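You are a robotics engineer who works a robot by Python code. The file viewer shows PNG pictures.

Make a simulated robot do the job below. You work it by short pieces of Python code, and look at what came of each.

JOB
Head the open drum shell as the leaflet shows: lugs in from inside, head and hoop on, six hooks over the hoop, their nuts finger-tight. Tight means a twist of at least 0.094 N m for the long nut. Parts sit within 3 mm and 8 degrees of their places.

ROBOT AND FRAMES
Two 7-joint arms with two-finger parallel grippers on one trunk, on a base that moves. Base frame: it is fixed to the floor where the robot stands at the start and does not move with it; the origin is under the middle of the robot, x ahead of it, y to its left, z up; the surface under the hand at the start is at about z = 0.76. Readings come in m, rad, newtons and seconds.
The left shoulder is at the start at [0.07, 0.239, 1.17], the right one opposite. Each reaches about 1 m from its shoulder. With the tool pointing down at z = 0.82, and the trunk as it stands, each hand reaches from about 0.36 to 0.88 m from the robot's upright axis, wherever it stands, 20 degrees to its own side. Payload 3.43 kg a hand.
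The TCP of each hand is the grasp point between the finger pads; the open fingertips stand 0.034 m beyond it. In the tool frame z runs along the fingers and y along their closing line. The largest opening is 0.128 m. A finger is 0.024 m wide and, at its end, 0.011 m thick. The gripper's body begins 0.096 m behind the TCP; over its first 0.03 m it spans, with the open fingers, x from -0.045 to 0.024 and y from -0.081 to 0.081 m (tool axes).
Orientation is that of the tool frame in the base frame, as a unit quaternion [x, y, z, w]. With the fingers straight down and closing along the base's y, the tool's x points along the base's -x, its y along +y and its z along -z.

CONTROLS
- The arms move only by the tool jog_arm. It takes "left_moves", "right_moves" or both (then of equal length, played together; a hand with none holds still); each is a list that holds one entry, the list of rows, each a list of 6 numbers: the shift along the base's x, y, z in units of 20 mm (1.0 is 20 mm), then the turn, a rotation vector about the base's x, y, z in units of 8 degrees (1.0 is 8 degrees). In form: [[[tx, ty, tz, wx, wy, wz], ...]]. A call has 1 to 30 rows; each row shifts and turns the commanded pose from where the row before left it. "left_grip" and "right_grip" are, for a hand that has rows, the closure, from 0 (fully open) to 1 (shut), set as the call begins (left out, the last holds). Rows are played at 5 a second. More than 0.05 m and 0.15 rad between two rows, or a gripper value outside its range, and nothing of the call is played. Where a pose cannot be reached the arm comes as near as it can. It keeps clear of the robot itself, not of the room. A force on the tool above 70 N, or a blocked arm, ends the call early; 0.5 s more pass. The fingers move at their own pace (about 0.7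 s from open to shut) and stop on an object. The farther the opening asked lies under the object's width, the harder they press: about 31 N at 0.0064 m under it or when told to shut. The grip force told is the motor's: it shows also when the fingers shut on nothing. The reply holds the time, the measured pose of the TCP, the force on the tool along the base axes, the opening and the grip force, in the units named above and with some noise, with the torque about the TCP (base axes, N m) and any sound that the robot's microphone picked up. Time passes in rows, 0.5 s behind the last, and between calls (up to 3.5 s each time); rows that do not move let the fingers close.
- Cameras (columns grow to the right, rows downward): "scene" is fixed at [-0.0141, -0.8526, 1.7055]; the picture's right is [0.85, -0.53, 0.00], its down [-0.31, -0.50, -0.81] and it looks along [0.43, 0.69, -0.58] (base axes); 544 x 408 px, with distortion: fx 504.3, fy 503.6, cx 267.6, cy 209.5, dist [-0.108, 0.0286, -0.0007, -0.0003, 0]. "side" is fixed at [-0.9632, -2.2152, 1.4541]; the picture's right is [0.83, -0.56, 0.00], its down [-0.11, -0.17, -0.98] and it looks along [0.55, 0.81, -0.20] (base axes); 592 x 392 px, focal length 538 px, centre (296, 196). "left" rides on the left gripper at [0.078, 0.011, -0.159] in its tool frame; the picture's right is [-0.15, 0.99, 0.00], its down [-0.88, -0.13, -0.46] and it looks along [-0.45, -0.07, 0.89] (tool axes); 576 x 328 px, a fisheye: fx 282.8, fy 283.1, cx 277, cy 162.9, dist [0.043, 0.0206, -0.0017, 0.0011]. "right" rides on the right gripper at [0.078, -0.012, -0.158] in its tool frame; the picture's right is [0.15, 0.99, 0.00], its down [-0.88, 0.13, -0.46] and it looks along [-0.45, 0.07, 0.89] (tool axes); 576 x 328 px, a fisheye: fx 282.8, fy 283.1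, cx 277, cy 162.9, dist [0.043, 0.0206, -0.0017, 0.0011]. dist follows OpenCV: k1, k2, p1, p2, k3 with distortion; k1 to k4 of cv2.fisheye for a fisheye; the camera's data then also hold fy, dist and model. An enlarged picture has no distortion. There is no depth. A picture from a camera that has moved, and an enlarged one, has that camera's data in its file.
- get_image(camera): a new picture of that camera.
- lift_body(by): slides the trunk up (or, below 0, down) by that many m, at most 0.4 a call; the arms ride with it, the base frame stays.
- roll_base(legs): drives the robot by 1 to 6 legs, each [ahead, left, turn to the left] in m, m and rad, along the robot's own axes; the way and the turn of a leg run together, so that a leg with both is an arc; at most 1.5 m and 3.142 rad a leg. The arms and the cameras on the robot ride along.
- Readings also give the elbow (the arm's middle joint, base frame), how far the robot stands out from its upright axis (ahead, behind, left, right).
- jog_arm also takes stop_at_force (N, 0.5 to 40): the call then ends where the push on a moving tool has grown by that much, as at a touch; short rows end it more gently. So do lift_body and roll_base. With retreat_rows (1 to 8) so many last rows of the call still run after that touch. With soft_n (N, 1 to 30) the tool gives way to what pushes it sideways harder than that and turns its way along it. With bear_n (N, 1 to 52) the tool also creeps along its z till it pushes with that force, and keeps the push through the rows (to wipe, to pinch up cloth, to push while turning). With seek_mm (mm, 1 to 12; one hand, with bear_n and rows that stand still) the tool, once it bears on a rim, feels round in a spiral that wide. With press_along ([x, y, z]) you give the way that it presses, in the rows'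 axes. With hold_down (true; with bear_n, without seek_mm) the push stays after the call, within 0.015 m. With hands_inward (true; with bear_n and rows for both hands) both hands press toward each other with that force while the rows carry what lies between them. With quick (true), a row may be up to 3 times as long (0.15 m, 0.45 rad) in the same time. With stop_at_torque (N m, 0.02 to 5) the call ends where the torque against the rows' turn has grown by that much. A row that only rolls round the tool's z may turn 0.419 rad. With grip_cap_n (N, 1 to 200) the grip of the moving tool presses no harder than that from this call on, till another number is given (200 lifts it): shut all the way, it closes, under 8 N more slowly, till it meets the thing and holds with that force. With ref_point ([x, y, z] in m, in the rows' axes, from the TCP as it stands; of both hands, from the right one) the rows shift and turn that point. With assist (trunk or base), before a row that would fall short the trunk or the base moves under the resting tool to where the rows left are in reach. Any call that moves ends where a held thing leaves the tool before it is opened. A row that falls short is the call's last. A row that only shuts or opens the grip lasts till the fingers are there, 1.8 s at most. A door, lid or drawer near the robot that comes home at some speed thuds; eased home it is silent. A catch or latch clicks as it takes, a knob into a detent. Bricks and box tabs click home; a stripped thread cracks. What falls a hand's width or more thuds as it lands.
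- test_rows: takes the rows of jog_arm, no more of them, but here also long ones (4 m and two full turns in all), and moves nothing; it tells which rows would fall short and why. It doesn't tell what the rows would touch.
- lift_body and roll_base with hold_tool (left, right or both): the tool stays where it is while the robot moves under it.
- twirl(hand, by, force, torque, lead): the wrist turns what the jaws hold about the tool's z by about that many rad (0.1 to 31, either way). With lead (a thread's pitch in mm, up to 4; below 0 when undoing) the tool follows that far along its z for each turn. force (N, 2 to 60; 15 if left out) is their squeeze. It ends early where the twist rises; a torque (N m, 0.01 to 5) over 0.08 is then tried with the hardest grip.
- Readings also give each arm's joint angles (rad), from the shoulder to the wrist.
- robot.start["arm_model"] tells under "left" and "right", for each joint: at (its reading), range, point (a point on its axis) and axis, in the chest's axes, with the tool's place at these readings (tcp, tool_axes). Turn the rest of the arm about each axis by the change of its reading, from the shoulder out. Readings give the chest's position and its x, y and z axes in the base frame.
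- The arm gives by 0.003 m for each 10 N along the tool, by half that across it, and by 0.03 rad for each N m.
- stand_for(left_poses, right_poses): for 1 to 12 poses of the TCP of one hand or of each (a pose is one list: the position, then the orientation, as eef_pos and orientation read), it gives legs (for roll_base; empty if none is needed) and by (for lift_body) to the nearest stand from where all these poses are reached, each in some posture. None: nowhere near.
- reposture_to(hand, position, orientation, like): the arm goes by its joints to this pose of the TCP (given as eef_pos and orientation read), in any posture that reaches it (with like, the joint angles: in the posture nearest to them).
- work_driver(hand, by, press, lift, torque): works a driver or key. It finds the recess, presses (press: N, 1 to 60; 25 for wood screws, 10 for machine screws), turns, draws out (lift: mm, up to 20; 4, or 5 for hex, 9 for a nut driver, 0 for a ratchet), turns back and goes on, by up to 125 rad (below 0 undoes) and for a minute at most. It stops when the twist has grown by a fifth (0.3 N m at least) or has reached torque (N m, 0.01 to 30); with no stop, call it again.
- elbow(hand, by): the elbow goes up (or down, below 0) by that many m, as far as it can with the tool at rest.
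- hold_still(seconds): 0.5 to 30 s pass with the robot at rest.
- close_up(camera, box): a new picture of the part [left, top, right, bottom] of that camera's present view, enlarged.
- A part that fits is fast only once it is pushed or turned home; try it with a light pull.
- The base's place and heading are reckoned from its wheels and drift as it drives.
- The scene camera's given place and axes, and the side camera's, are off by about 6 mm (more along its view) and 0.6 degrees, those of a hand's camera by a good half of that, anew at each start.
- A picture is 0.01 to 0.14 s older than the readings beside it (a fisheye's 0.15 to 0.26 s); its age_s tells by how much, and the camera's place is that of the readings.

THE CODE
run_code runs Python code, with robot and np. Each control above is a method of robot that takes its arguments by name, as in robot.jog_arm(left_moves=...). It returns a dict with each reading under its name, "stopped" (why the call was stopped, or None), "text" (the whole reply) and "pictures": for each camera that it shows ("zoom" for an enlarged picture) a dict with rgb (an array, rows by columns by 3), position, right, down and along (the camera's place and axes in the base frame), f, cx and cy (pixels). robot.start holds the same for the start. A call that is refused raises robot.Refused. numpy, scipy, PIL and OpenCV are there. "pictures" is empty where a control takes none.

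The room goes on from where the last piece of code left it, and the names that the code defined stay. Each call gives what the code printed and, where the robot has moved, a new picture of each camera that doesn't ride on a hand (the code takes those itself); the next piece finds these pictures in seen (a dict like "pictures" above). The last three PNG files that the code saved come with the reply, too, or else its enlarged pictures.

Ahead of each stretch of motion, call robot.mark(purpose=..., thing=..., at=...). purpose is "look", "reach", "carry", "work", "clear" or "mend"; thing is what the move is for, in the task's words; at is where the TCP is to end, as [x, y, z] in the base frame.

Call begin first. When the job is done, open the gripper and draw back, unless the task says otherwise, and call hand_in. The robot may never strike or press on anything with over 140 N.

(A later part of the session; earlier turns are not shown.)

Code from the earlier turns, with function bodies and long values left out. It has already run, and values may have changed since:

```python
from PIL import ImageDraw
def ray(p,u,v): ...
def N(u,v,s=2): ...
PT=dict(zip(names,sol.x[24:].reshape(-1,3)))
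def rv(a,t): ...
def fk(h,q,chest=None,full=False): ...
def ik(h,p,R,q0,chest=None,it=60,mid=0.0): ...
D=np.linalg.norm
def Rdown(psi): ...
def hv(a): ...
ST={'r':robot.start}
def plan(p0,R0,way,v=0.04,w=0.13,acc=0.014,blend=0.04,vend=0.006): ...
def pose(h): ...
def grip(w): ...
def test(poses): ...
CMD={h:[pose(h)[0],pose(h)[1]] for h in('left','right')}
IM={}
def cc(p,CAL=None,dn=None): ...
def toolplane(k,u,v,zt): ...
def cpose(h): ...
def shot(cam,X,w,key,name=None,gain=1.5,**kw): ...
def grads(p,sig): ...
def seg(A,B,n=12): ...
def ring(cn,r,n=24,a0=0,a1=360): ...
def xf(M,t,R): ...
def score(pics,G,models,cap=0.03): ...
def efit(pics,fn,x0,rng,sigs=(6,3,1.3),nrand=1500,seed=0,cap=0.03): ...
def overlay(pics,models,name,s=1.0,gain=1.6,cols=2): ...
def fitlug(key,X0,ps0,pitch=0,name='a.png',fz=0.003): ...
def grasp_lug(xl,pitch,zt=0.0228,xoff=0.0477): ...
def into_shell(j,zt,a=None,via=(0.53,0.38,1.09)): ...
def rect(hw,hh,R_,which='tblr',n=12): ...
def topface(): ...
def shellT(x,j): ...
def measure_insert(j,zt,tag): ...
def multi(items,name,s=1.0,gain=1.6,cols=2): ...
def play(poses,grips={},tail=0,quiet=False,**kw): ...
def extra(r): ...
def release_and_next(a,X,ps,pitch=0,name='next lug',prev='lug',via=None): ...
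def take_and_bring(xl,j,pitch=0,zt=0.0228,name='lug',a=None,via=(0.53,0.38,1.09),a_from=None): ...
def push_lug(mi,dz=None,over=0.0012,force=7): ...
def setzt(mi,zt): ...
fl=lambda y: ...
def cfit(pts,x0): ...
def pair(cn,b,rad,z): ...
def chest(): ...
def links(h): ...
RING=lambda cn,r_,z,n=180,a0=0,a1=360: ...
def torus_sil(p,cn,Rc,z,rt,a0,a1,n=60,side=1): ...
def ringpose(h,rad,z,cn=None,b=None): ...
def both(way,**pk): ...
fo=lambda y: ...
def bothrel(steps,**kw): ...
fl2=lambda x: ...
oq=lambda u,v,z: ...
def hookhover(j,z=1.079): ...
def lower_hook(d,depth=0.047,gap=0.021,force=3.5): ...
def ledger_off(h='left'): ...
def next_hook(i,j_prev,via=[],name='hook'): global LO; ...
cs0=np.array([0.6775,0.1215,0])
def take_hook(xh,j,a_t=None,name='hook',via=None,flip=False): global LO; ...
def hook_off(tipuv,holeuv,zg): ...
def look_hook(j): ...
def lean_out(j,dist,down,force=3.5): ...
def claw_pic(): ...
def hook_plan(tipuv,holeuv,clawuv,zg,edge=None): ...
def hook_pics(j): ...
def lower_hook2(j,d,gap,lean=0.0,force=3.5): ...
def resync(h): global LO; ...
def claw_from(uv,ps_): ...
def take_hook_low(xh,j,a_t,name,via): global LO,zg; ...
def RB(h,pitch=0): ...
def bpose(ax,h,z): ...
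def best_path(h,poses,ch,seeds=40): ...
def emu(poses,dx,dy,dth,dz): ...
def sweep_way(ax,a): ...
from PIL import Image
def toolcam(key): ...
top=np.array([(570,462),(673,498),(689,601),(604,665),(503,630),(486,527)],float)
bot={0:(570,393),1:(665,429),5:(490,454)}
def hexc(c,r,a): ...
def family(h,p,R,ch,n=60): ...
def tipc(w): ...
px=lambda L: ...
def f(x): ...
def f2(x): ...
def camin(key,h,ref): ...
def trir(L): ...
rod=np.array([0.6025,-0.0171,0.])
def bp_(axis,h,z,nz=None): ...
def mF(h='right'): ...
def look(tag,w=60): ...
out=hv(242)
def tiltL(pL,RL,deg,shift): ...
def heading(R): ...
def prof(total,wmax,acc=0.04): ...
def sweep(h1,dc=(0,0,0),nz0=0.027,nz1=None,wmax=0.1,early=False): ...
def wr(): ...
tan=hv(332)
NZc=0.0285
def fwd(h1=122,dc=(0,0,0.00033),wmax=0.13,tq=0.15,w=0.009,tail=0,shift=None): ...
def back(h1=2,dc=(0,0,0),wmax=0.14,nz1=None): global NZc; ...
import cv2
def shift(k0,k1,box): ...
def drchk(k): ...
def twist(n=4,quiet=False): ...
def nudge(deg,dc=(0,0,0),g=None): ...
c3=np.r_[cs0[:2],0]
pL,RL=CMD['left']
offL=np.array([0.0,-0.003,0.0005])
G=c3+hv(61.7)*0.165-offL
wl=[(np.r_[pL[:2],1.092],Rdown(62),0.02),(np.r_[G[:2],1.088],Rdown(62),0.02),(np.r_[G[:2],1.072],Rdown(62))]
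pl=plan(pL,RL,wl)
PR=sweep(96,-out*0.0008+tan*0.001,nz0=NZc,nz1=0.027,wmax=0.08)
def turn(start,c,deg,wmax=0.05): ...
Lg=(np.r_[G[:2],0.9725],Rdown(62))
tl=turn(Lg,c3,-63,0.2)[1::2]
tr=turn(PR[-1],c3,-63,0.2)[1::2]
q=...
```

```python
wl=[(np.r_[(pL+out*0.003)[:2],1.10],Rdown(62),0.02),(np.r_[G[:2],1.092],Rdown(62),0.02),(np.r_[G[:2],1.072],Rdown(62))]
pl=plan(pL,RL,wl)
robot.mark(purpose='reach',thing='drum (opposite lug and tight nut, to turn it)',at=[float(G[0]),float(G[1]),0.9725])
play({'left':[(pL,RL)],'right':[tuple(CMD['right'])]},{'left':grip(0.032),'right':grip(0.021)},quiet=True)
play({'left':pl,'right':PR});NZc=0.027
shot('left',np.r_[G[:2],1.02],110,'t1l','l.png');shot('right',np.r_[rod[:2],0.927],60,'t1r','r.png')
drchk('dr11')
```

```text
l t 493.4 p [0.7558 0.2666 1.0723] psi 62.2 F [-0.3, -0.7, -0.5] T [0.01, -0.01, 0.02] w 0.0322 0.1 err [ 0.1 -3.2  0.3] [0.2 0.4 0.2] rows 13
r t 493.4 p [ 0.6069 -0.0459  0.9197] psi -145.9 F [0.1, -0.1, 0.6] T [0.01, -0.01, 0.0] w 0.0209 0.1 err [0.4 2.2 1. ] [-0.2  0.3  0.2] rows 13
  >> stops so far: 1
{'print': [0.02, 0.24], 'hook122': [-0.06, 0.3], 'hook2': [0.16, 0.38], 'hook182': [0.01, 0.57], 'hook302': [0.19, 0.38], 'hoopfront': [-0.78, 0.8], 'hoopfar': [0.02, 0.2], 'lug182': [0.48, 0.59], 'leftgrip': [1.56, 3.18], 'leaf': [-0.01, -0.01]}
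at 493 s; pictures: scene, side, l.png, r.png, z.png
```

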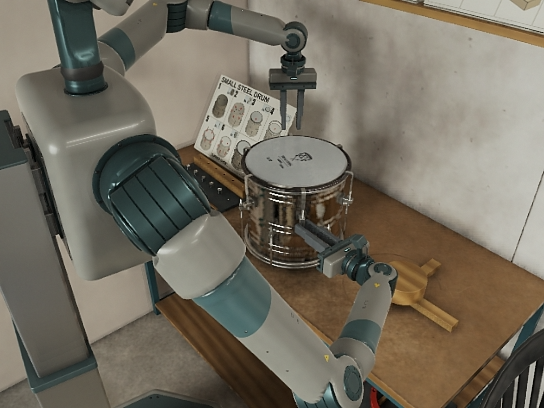

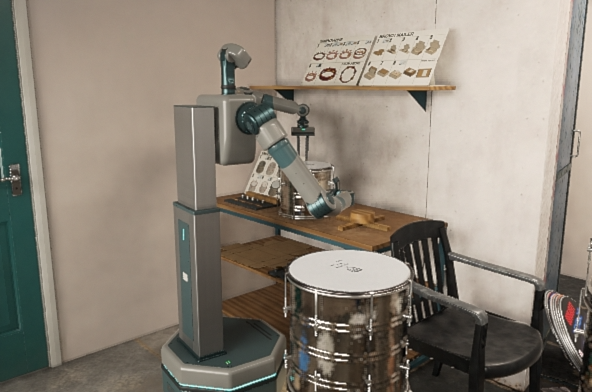

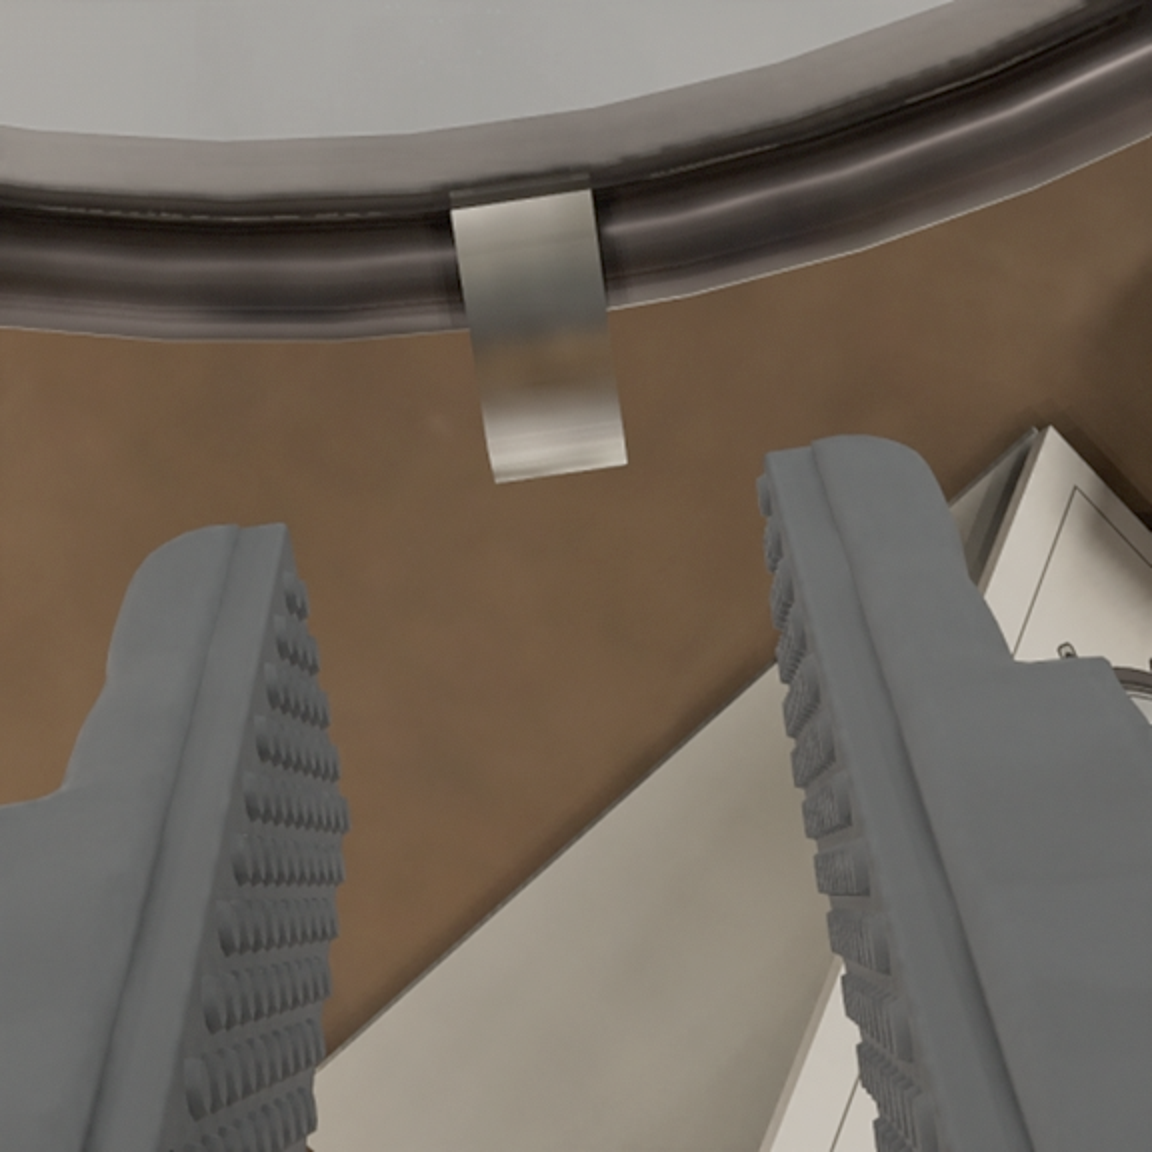

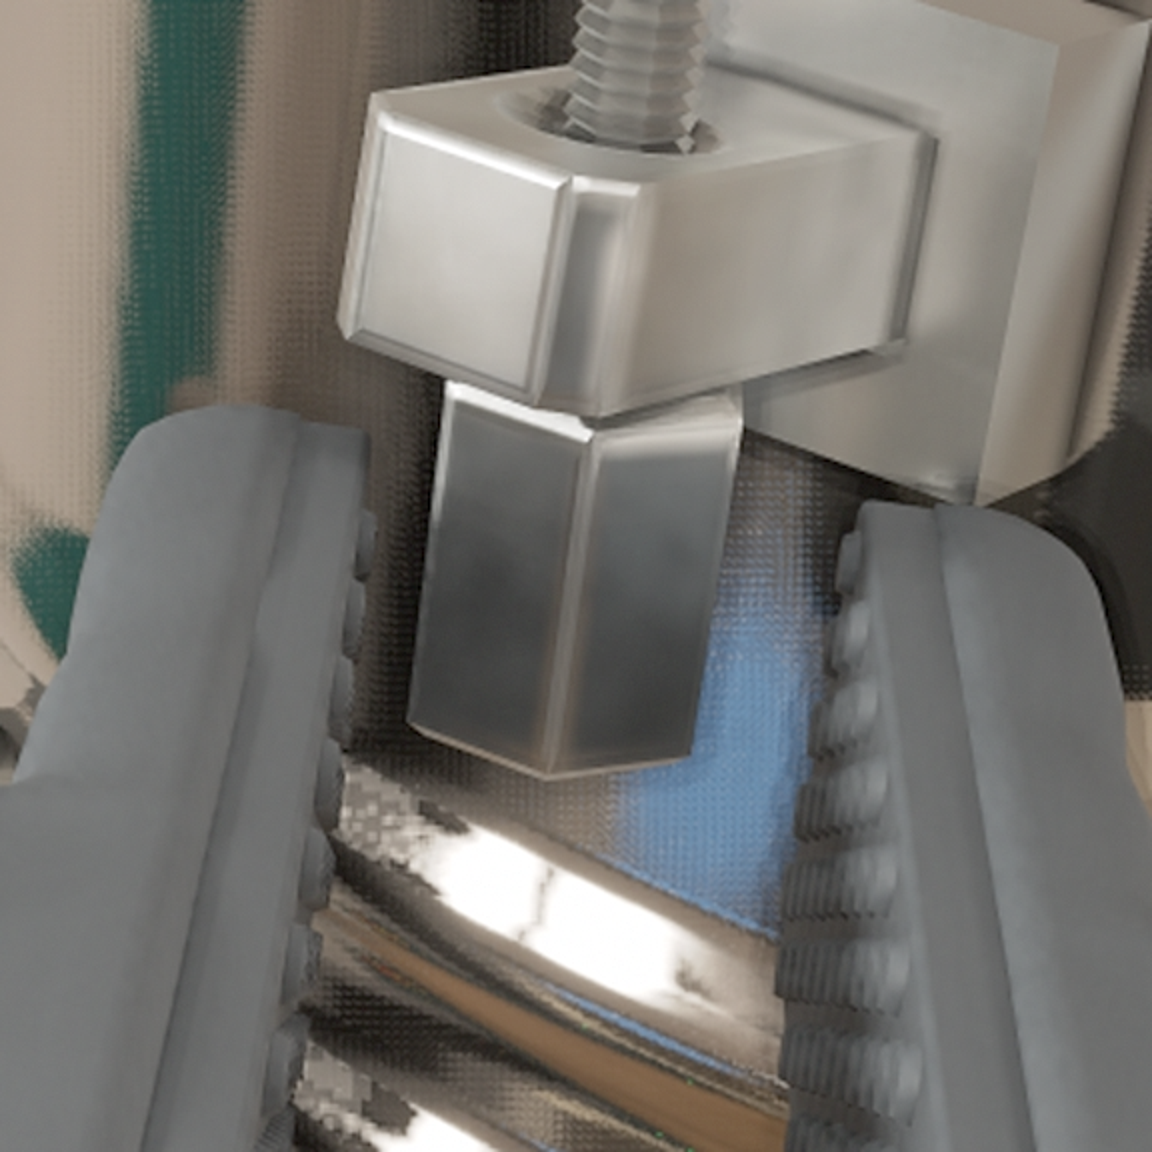

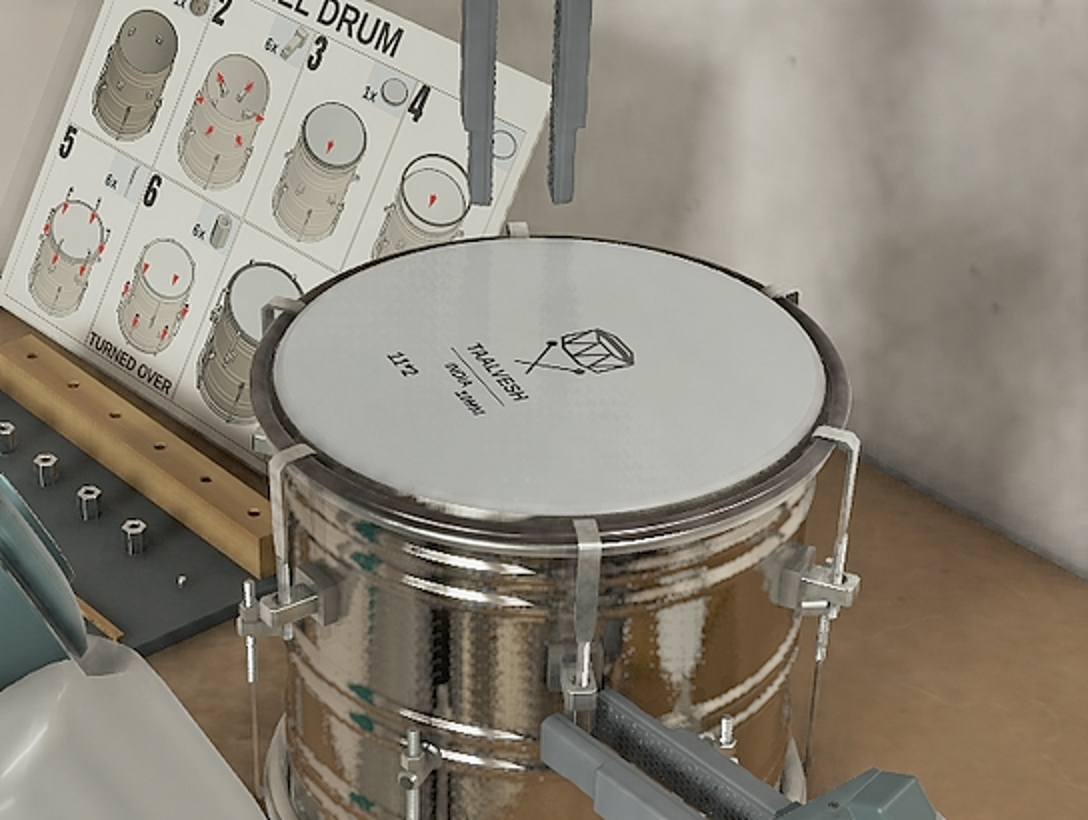

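```python
zt=IM['t1l']['tcp'][2]
cl=[toolplane('t1l',*uv,zt-1.028) for uv in((452,209),(591,189))];print('claw',np.array(cl)*1e3)
print('outer',toolplane('t1l',496,482,zt-1.025)*1e3,toolplane('t1l',627,464,zt-1.025)*1e3)
print('hoop',toolplane('t1l',540,318,zt-1.02)*1e3)
cy=np.mean(cl,0)[1];hx=toolplane('t1l',540,318,zt-1.02)[0]
if abs(cy)<0.004 and 0.012<hx<0.02:
    d=CMD['left'][1]@np.array([hx-0.0148,cy,0]);d[2]=0
    pl=plan(*CMD['left'],[(CMD['left'][0]+d+[0,0,-0.015],Rdown(62),0.005),(np.r_[(CMD['left'][0]+d)[:2],0.9722],Rdown(62))],v=0.02)
    dr=CMD['right'][1]@np.array([-0.0007,-0.0008,0])
    play({'left':pl,'right':[(CMD['right'][0]+dr,CMD['right'][1])]})
    play({'left':[tuple(CMD['left'])]*3,'right':[tuple(CMD['right'])]*3},{'left':1.0,'right':1.0})
    shot('scene',np.r_[cs0[:2],1.0],150,'dr12','z.png');shot('left',np.r_[G[:2],0.99],140,'t2l','l.png')
```

```text
claw [[29.5646 -2.4623 43.246 ]
 [29.5008  7.3746 43.246 ]]
outer [ 8.433  -2.5471 46.246 ] [ 8.3658  7.2806 46.246 ]
hoop [18.8528  2.3251 51.246 ]
l t 495.2 p [0.7527 0.265  0.9727] psi 62.4 F [-0.1, -0.8, 0.3] T [-0.01, 0.01, 0.01] w 0.0322 0.0 err [ 1.  -2.4  0.5] [0.2 0.4 0.4] rows 6
r t 495.2 p [ 0.6055 -0.0455  0.9184] psi -145.9 F [0.1, 0.0, 0.8] T [0.0, 0.02, -0.04] w 0.0209 0.1 err [-0.2  2.6  0.4] [-0.2  0.3  0.2] rows 6
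  >> stops so far: 1
l t 496.1 p [0.7525 0.2652 0.9725] psi 62.4 F [-0.26, -0.19, 0.35] T [0.0, -0.01, 0.04] w 0.0133 31.8 err [ 0.8 -2.2  0.3] [0.2 0.4 0.4] rows 3
r t 496.1 p [ 0.605  -0.0456  0.9182] psi -143.2 F [-0.89, -0.18, 0.14] T [0.05, -0.02, 0.01] w 0.0121 30.6 err [-0.7  2.5  0.2] [-0.2  0.3  0.3] rows 3
  >> stops so far: 1
at 496 s; pictures: scene, side, z.png, l.png
```

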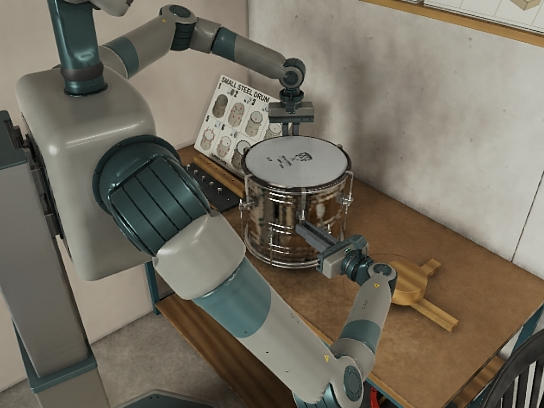

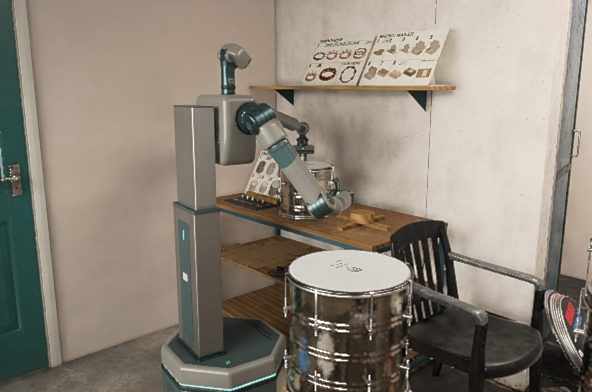

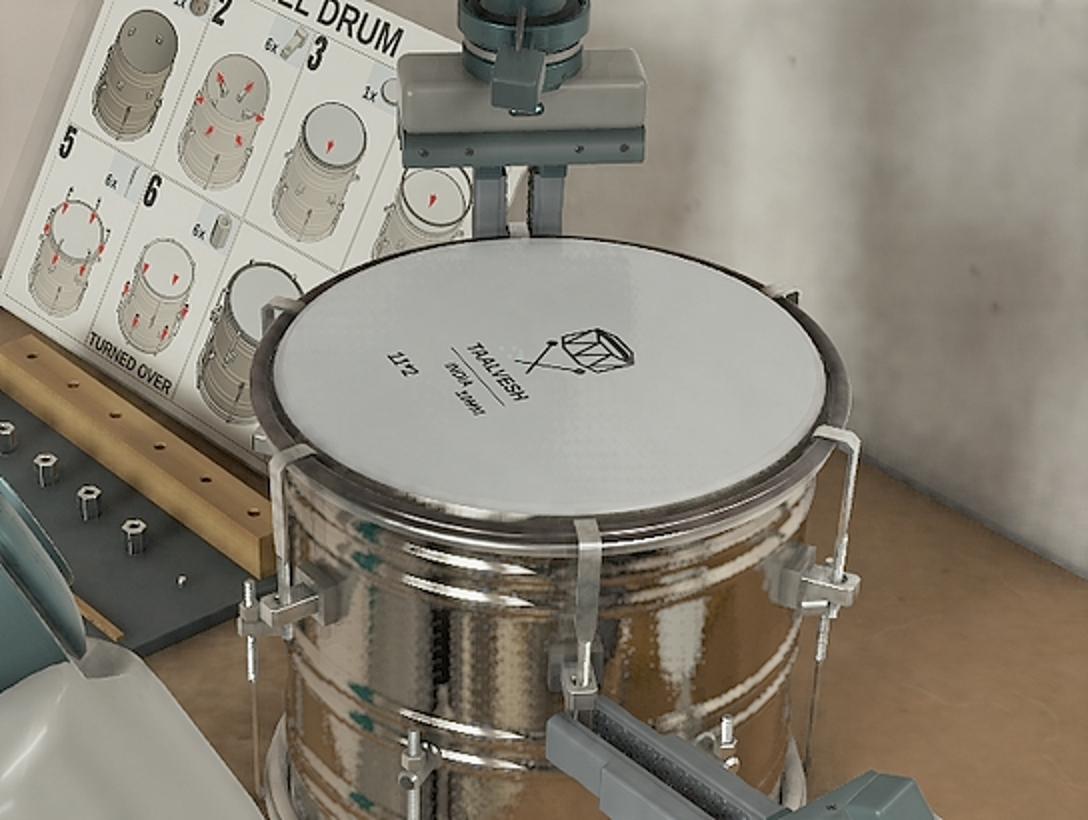

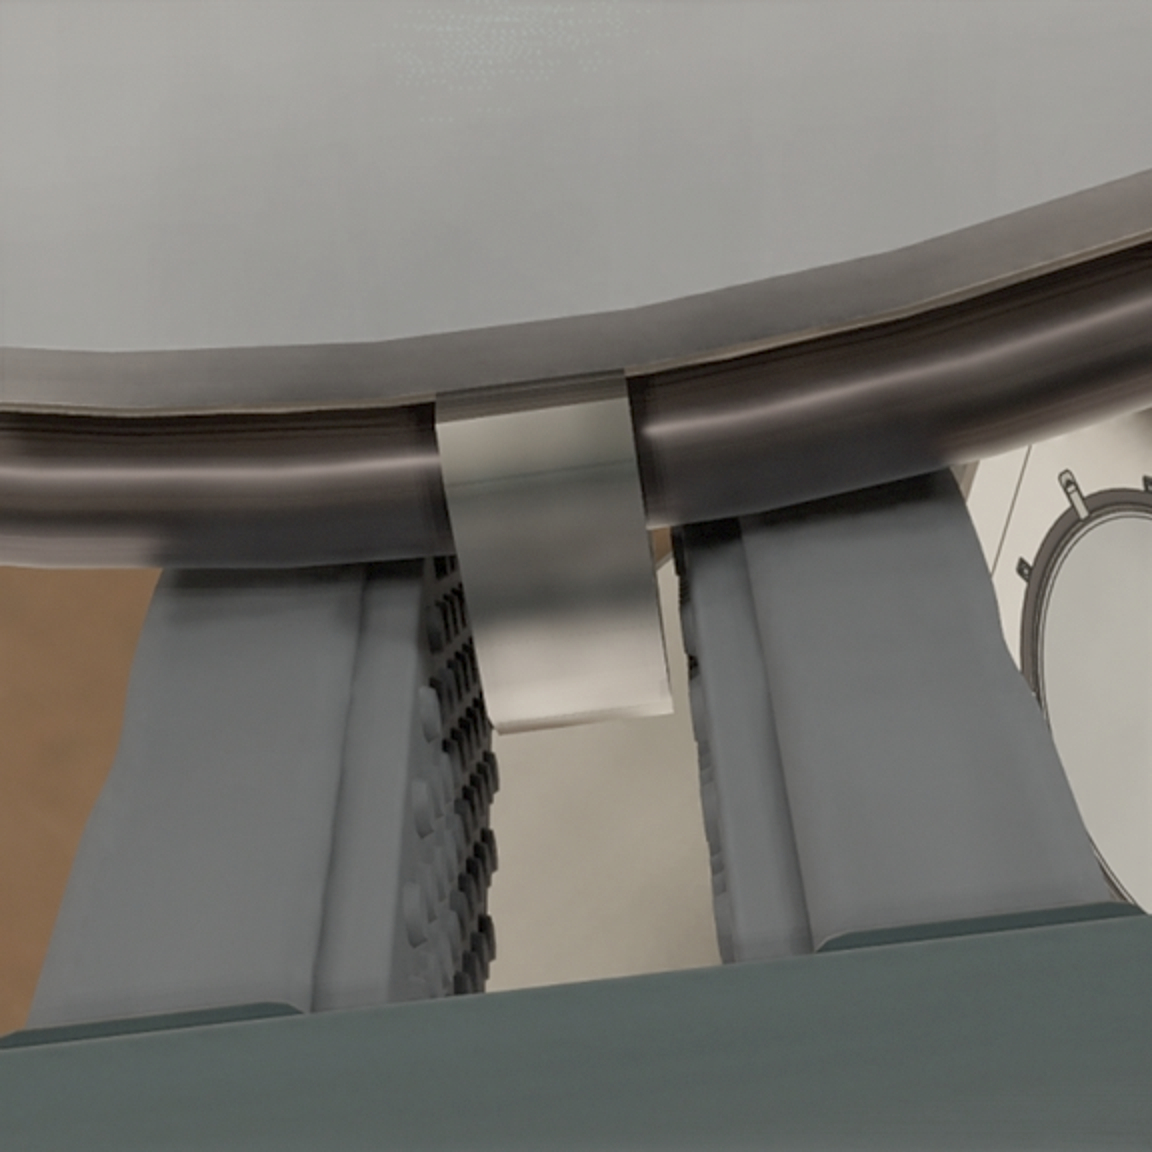

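```python
cR_=np.array([0.6765,0.121,0]);cen={'left':cR_-[0.0008,-0.0023,0],'right':cR_-[-0.0004,0.0025,0]}
def radial(h):
    p,R=CMD[h];q=p+(R[:,2]*NZc if h=='right' else 0)-cen[h];q[2]=0;return q/D(q)
def dturn(deg,bias=0.,wmax=0.05,backoff=0.,shift=np.zeros(3),tail=2):
    fs=list(prof(np.radians(deg),wmax,acc=0.012));ang=[deg*f_ for f_ in fs]
    if backoff: ang+=[deg+backoff*t for t in(0.35,0.75,1.0)];fs+=[1,1,1]
    P={}
    for h in('left','right'):
        p,R=CMD[h];u=radial(h);P[h]=[]
        for i,(a,f_) in enumerate(zip(ang,fs)):
            M=rv([0,0,1],np.radians(a));P[h].append((cen[h]+shift*f_+M@(p+u*bias*min(1,(i+1)/3)-cen[h]),M@R))
    r=play(P,quiet=True,tail=tail)
    for h in P: cen[h]=cen[h]+shift
    dforce();return r
def dforce():
    for h in('left','right'):
        u=radial(h);t=np.cross([0,0,1],u);F=mF(h);print(h,'ang %.1f F out %.1f ccw %.1f z %.1f'%(np.degrees(np.arctan2(u[1],u[0]))%360,F@u,F@t,F[2]),'T',ST['r'][h+'_ft_torque'],'w',ST['r'][h+'_gripper_width'],ST['r']['stopped'] or '')
robot.mark(purpose='work',thing='drum (turn it 60 degrees on the spot)',at=[0.53,0.09,0.918])
dturn(-10,bias=0.0012)
shot('scene',np.r_[cs0[:2],1.0],150,'dr13','z.png');shot('right',pose('right')[0]+pose('right')[1][:,2]*0.027+[0,0,0.012],60,'t3r','r.png')
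```

```text
left ang 52.2 F out -2.7 ccw 5.1 z 2.4 T [-0.01, 0.21, -0.06] w 0.0133 
right ang 232.1 F out -4.9 ccw 4.3 z -0.4 T [-0.07, 0.1, -0.19] w 0.0121
at 498 s; pictures: scene, side, z.png, r.png
```

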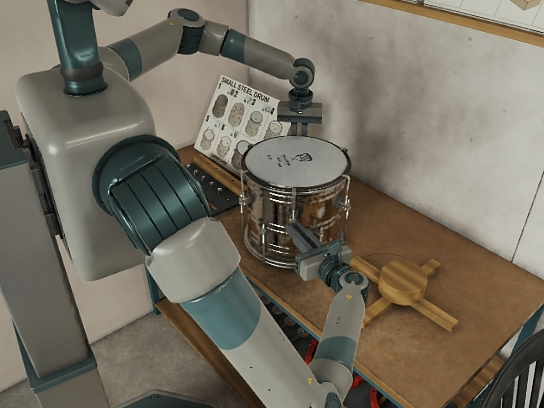

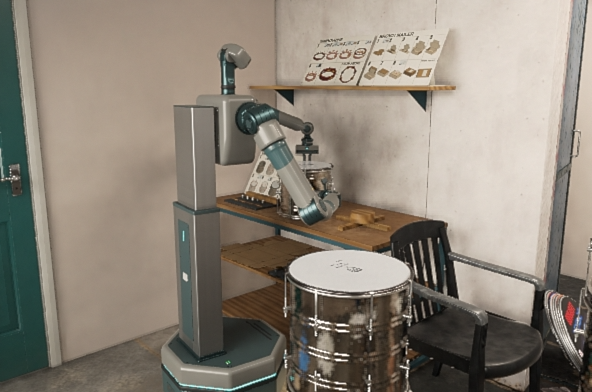

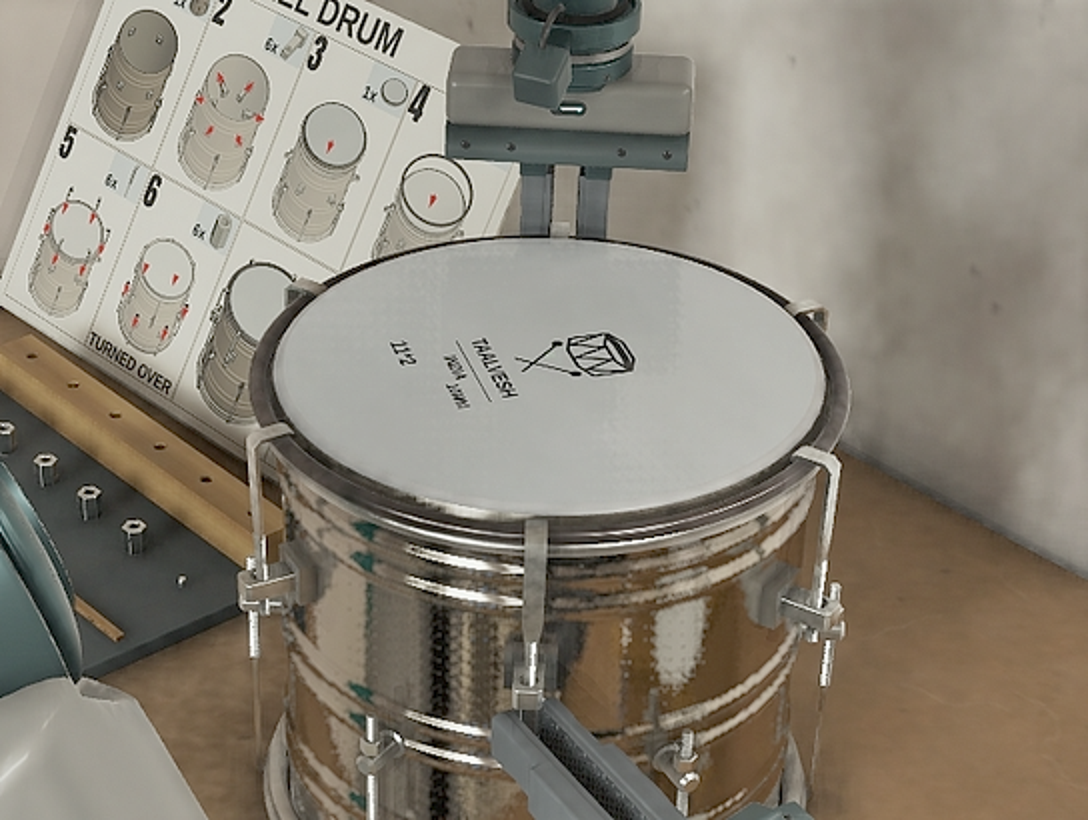

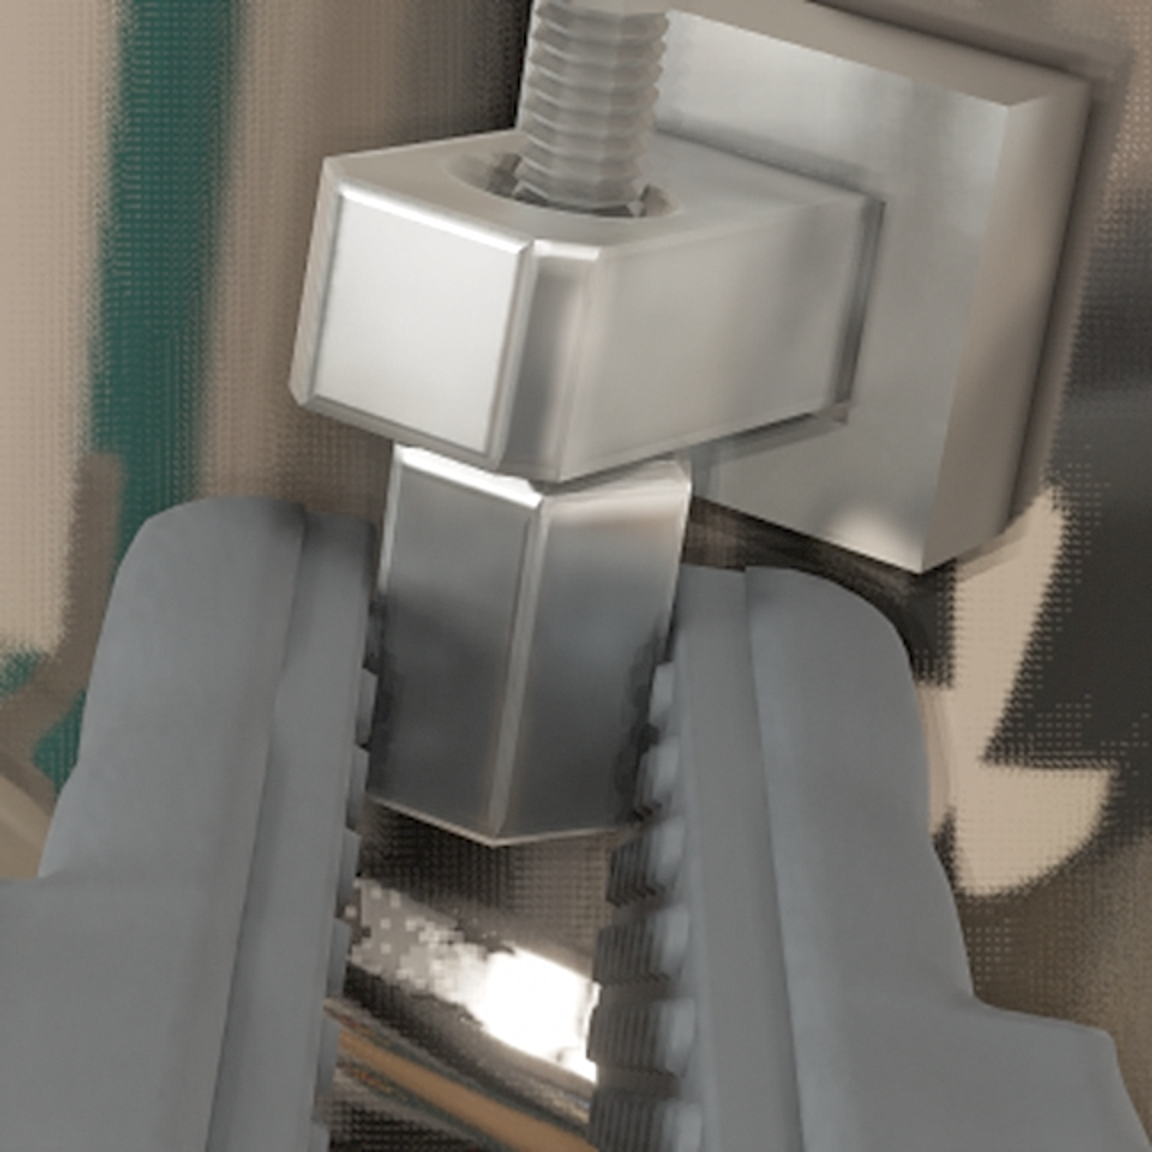

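```python
dturn(-50.8,bias=-0.0006,wmax=0.06,backoff=0.9)
shot('scene',np.r_[cs0[:2],1.0],150,'dr14','z.png');shot('right',pose('right')[0]+pose('right')[1][:,2]*0.027+[0,0,0.012],60,'t4r','r.png')
print(ST['r']['right_joint angles'],ST['r']['left_joint angles'],pose('left')[0],pose('right')[0])
```

```text
left ang 2.3 F out -0.5 ccw 3.1 z 1.1 T [0.08, 0.08, -0.04] w 0.0133 
right ang 182.2 F out -1.5 ccw 2.0 z -0.3 T [0.03, -0.08, -0.11] w 0.0121 
[0.251, 0.258, -1.429, 1.937, -1.161, -0.85, -1.756] [1.573, 0.363, -1.904, 1.063, 1.731, -1.286, 0.712] [0.8384 0.1275 0.9721] [0.4969 0.0968 0.9174]
at 503 s; pictures: scene, side, z.png, r.png
```

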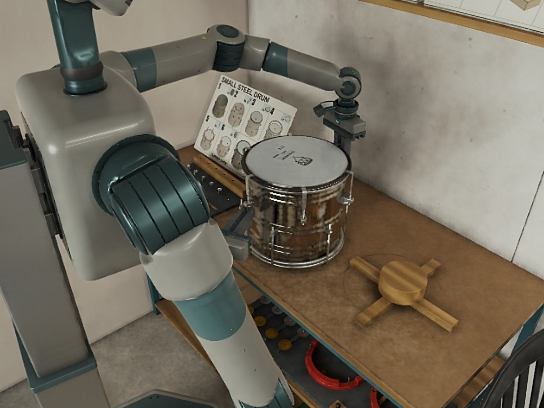

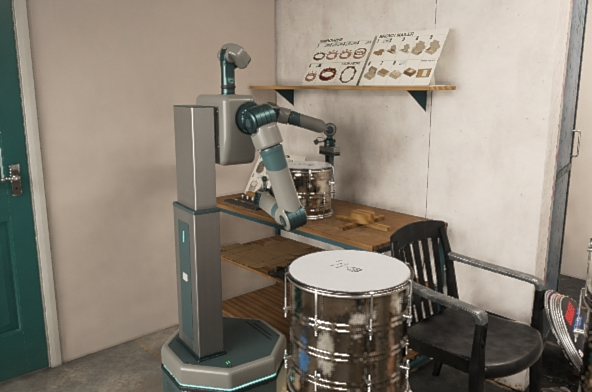

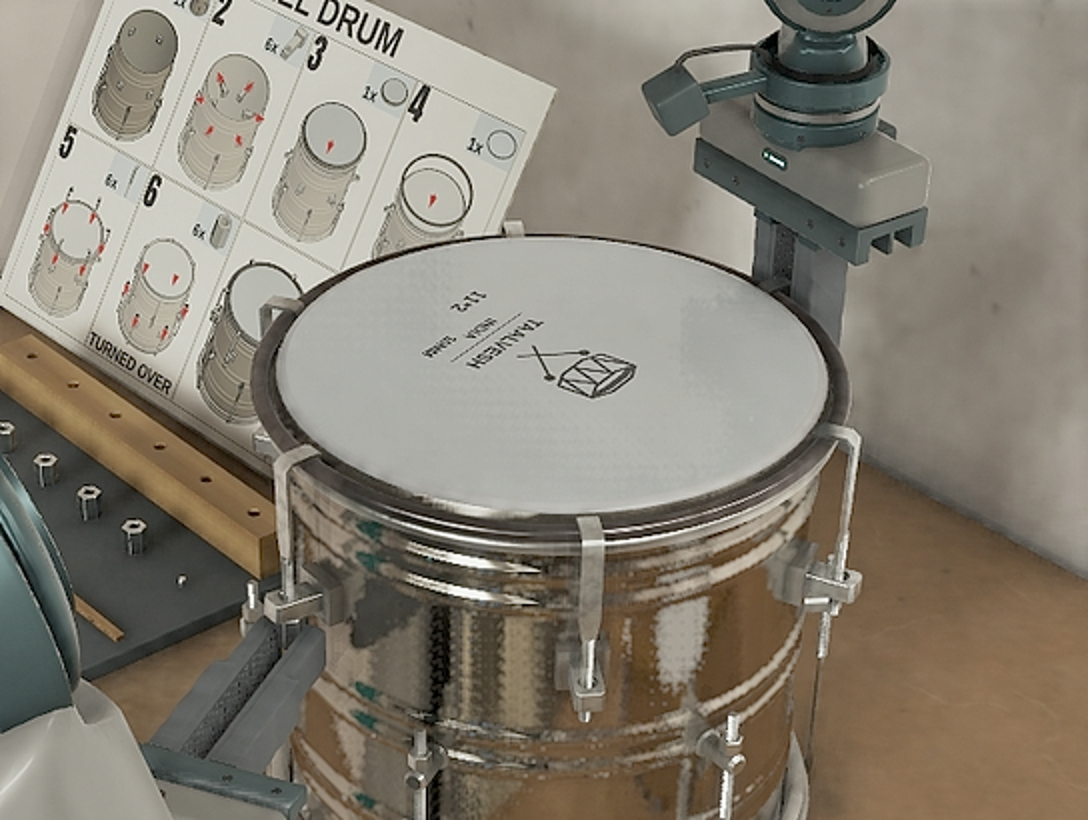

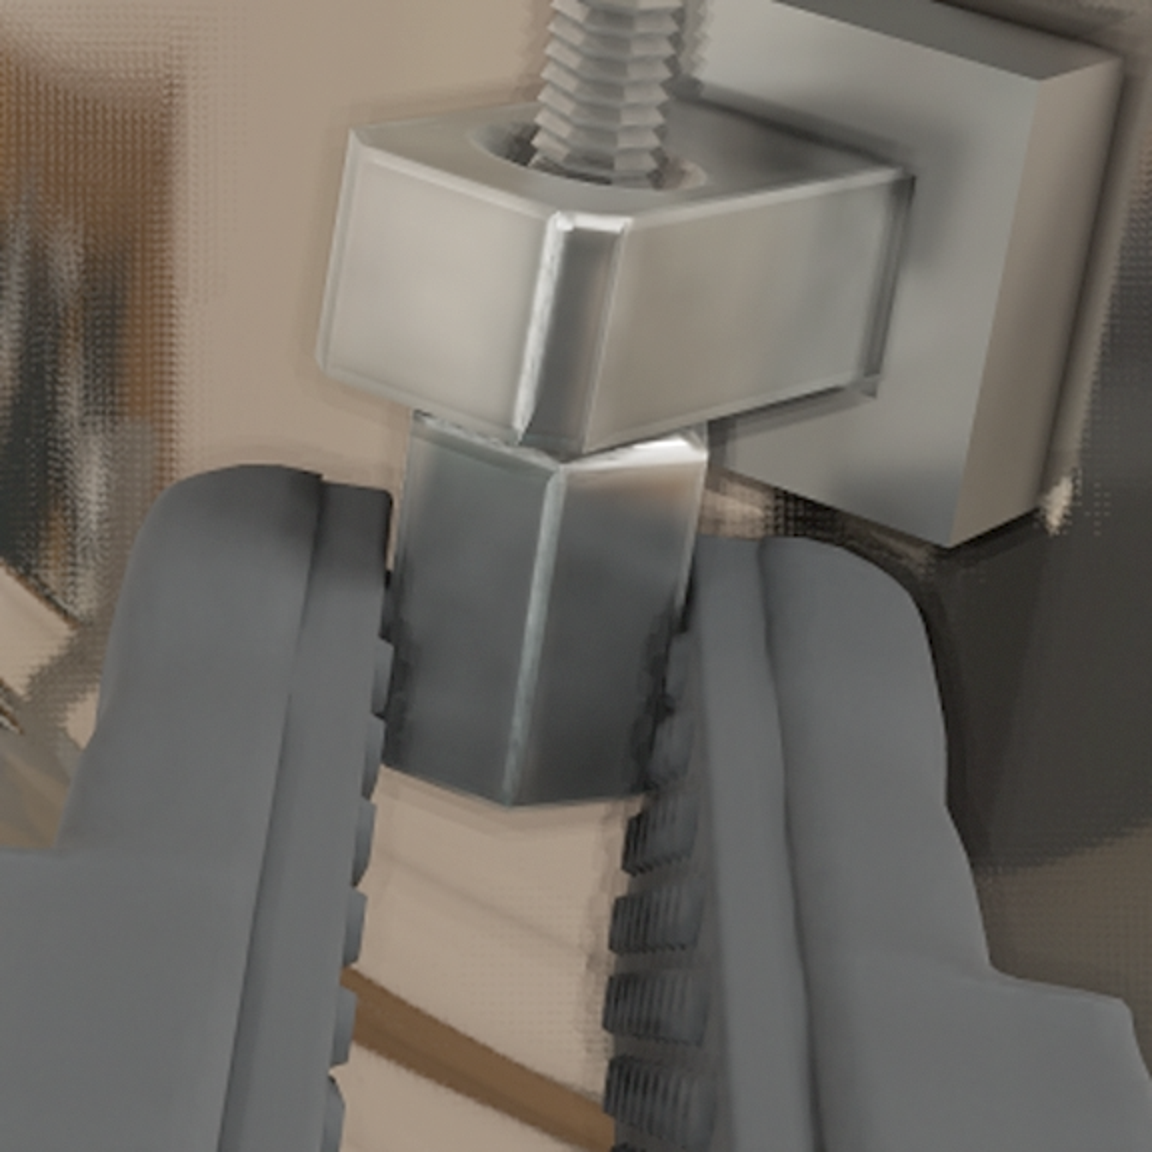

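```python
def Kof(q): return np.array([[q['f'],0,q['cx']],[0,q.get('fy',q['f']),q['cy']],[0,0,1.]])
def viewcam(k): return toolcam(k) if IM[k]['cam'] in('left','right') else cc(IM[k])
def warpto(ref,new):
    a,b=viewcam(ref),viewcam(new);Ra=np.array([a['right'],a['down'],a['along']]);Rb=np.array([b['right'],b['down'],b['along']])
    H=Kof(a)@Ra@Rb.T@np.linalg.inv(Kof(b));h_,w_=np.asarray(a['rgb']).shape[:2]
    return cv2.warpPerspective(np.asarray(b['rgb']),H,(w_,h_),flags=cv2.INTER_CUBIC,borderMode=cv2.BORDER_REPLICATE)
def edg(im):
    g=cv2.GaussianBlur(cv2.cvtColor(np.asarray(im),cv2.COLOR_RGB2GRAY).astype(np.float32),(0,0),1.0)
    return np.sqrt(np.hypot(cv2.Sobel(g,cv2.CV_32F,1,0),cv2.Sobel(g,cv2.CV_32F,0,1)))
def match(ref,new,uv,box=(-40,-40,40,40),rng=110):
    A=edg(IM[ref]['rgb']);Bm=edg(warpto(ref,new));u,v=int(uv[0]/2),int(uv[1]/2);b=[int(t/2) for t in box];r_=rng//2
    Bp=cv2.copyMakeBorder(Bm,150,150,150,150,cv2.BORDER_CONSTANT,value=0)
    T=A[v+b[1]:v+b[3],u+b[0]:u+b[2]];S=Bp[150+v+b[1]-r_:150+v+b[3]+r_,150+u+b[0]-r_:150+u+b[2]+r_]
    C=cv2.matchTemplate(S,T,cv2.TM_CCOEFF_NORMED);j,i=np.unravel_index(np.argmax(C),C.shape)
    d=np.array([i,j],float)
    if 0<i<C.shape[1]-1 and 0<j<C.shape[0]-1:
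        d+=[0.5*(C[j,i-1]-C[j,i+1])/(C[j,i-1]-2*C[j,i]+C[j,i+1]),0.5*(C[j-1,i]-C[j+1,i])/(C[j-1,i]-2*C[j,i]+C[j+1,i])]
    return np.array(uv,float)+2*(d-r_),float(C.max())
def marks(items,name,gain=1.4):
    ims=[]
    for ref,new,pts in items:
        a=warpto(ref,new).astype(float);im=Image.fromarray((255*(a/255)**(1/gain)).clip(0,255).astype(np.uint8));d=ImageDraw.Draw(im)
        for u,v in pts: u,v=N(u,v);d.line([u-4,v,u+4,v],fill=(255,0,0));d.line([u,v-4,u,v+4],fill=(255,0,0))
        ims.append(im)
    W=Image.new('RGB',(sum(i.width for i in ims),max(i.height for i in ims)));x=0
    for i in ims: W.paste(i,(x,0));x+=i.width
    W.save(name)
def avgread(h): return (pose(h)[0]+cpose(h)[0])/2
def rebase(h):
    CMD[h]=[avgread(h),CMD[h][1]]
NUT={k:np.array([PT['N%d'%k][0]-0.0012,PT['N%d'%k][1]+0.0008,0]) for k in range(1,7)}
PRE=(np.array([0.5455,-0.1281,1.0466]),RB(62));HOL=(np.array([0.5720,-0.0790,1.0930]),Rdown(62))
def stepA(k,do=True):
    pL,RL=CMD['left'];pR,RR=CMD['right'];n=NUT[k];u=radial('left')
    wl=[(np.r_[(pL+u*0.003)[:2],1.088],RL,0.015),(np.r_[(n+[0.03,-0.05,0])[:2],1.085],Rdown(-20),0.05),(np.r_[n[:2],0.985],Rdown(-23),0.03),(np.r_[n[:2],0.8445],Rdown(-23))]
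    h0=heading(RR)
    wr_=[(pR-RR[:,2]*0.04,RR,0.015),(np.array([0.475,-0.03,0.99]),RB((h0+62)/2),0.05),PRE]
    pl=plan(pL,RL,wl);pr=plan(pR,RR,wr_,v=0.03)
    t=test({'left':pl,'right':pr})
    if not do or 'every row' not in t: return pl,pr
    robot.mark(purpose='clear',thing='drum',at=[float(v) for v in wl[0][0]])
    play({'left':[(pL,RL)],'right':[(pR,RR)]},{'left':grip(0.028),'right':grip(0.026)},quiet=True)
    robot.mark(purpose='reach',thing='next long nut',at=[float(n[0]),float(n[1]),0.816])
    play({'left':pl,'right':pr})
    shot('left',np.r_[n[:2],0.789],96,'nutk')
for h in('left','right'):
    o=avgread(h)-CMD[h][0];print(h,o*1e3)
pl,pr=stepA(5,do=False)
for p,R in pr:
    t=p+R[:,2]*0.034;print(round(D((t-cR_)[:2]),3),round(t[2],3),end=' | ')
print()
for p,R in pl: print(round(D((p-cR_)[:2]),3),round(p[2],3),end=' | ')
```

```text
left [-0.3051 -2.6549 -0.536 ]
right [-0.511   0.9702 -0.2086]
test: every row is in reach
0.164 0.918 | 0.185 0.921 | 0.191 0.936 | 0.196 0.952 | 0.204 0.968 | 0.212 0.984 | 0.218 0.998 | 0.223 1.011 | 0.229 1.023 | 0.237 1.034 | 0.243 1.042 | 0.247 1.047 | 
0.163 0.987 | 0.164 1.015 | 0.165 1.054 | 0.159 1.088 | 0.14 1.088 | 0.131 1.087 | 0.133 1.087 | 0.146 1.086 | 0.168 1.086 | 0.195 1.086 | 0.226 1.085 | 0.259 1.077 | 0.286 1.052 | 0.305 1.018 | 0.321 0.982 | 0.324 0.943 | 0.324 0.905 | 0.324 0.875 | 0.324 0.855 | 0.324 0.844 |
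at 503 s; pictures: scene, side
```

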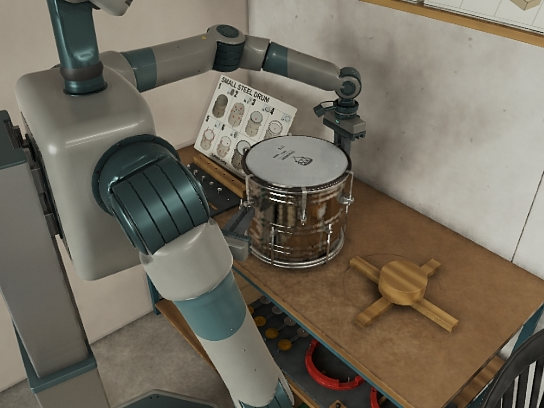

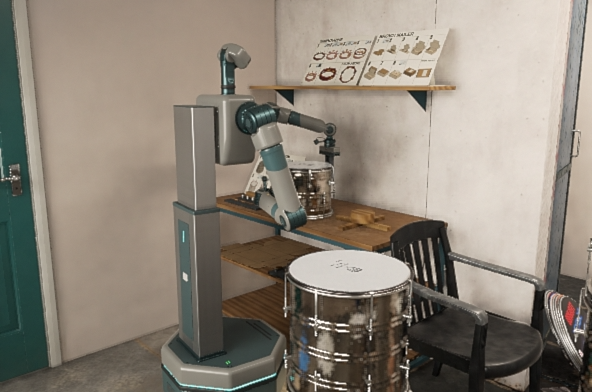

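```python
def stepA(k,do=True):
    n=NUT[k];u=radial('left')
    robot.mark(purpose='clear',thing='drum',at=[float(v) for v in CMD['left'][0]+[0,0,0.11]])
    play({'left':[tuple(CMD['left'])],'right':[tuple(CMD['right'])]},{'left':grip(0.028),'right':grip(0.026)},quiet=True)
    rebase('left');rebase('right')
    pL,RL=CMD['left'];pR,RR=CMD['right']
    top=np.r_[(pL+u*0.003)[:2],1.086]
    wl=[(np.r_[(n+[0.03,-0.05,0])[:2],1.085],Rdown(-20),0.05),(np.r_[n[:2],0.985],Rdown(-23),0.03),(np.r_[n[:2],0.8445],Rdown(-23))]
    h0=heading(RR)
    wr_=[(pR-RR[:,2]*0.04,RR,0.015),(np.array([0.475,-0.03,0.99]),RB((h0+62)/2),0.05),PRE]
    pl=plan(pL,RL,[(top,RL)],vend=0.014)+plan(top,RL,wl);pr=plan(pR,RR,wr_,v=0.025)
    t=test({'left':pl,'right':pr})
    if 'every row' not in t: return pl,pr
    robot.mark(purpose='reach',thing='next long nut',at=[float(n[0]),float(n[1]),0.816])
    play({'left':pl,'right':pr})
    shot('left',np.r_[n[:2],0.789],96,'nutk')
def fitnut(key='nutk'):
    q=toolcam(key);q['cam']='left'
    uv,s=match('nut0',key,(587,562),box=(-115,-180,115,115),rng=130)
    q0=toolcam('nut0');o,d=ray(q0,*N(*uv));X1=o+d*(0.0555-o[2])/d[2];o,d=ray(q0,*N(587,562));X0=o+d*(0.0555-o[2])/d[2]
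    marks([('nut0',key,[tuple(np.array(t)+uv-(587,562)) for t in list(top)+list(bot.values())])],'l.png')
    print('nut shift in tool',(X1-X0)*1e3,'score',round(s,2));return X1-X0,s
stepA(5)
dn,s=fitnut()
```

```text
test: every row is in reach
l t 509.1 p [0.5902 0.434  0.8446] psi -22.8 F [0.4, -0.2, 0.6] T [0.03, -0.01, 0.01] w 0.0285 0.0 err [-0.5  0.8  0.1] [ 0.2 -0.   0.2] rows 23
r t 509.1 p [ 0.547  -0.1272  1.0469] psi -122.3 F [-1.4, 0.4, 0.1] T [0.01, 0.0, -0.01] w 0.026 0.1 err [1.5 0.9 0.3] [-0.3  0.2  0.3] rows 23
  >> stops so far: 1
nut shift in tool [ 0.1524 -0.5971  0.    ] score 0.93
at 509 s; pictures: scene, side, l.png
```

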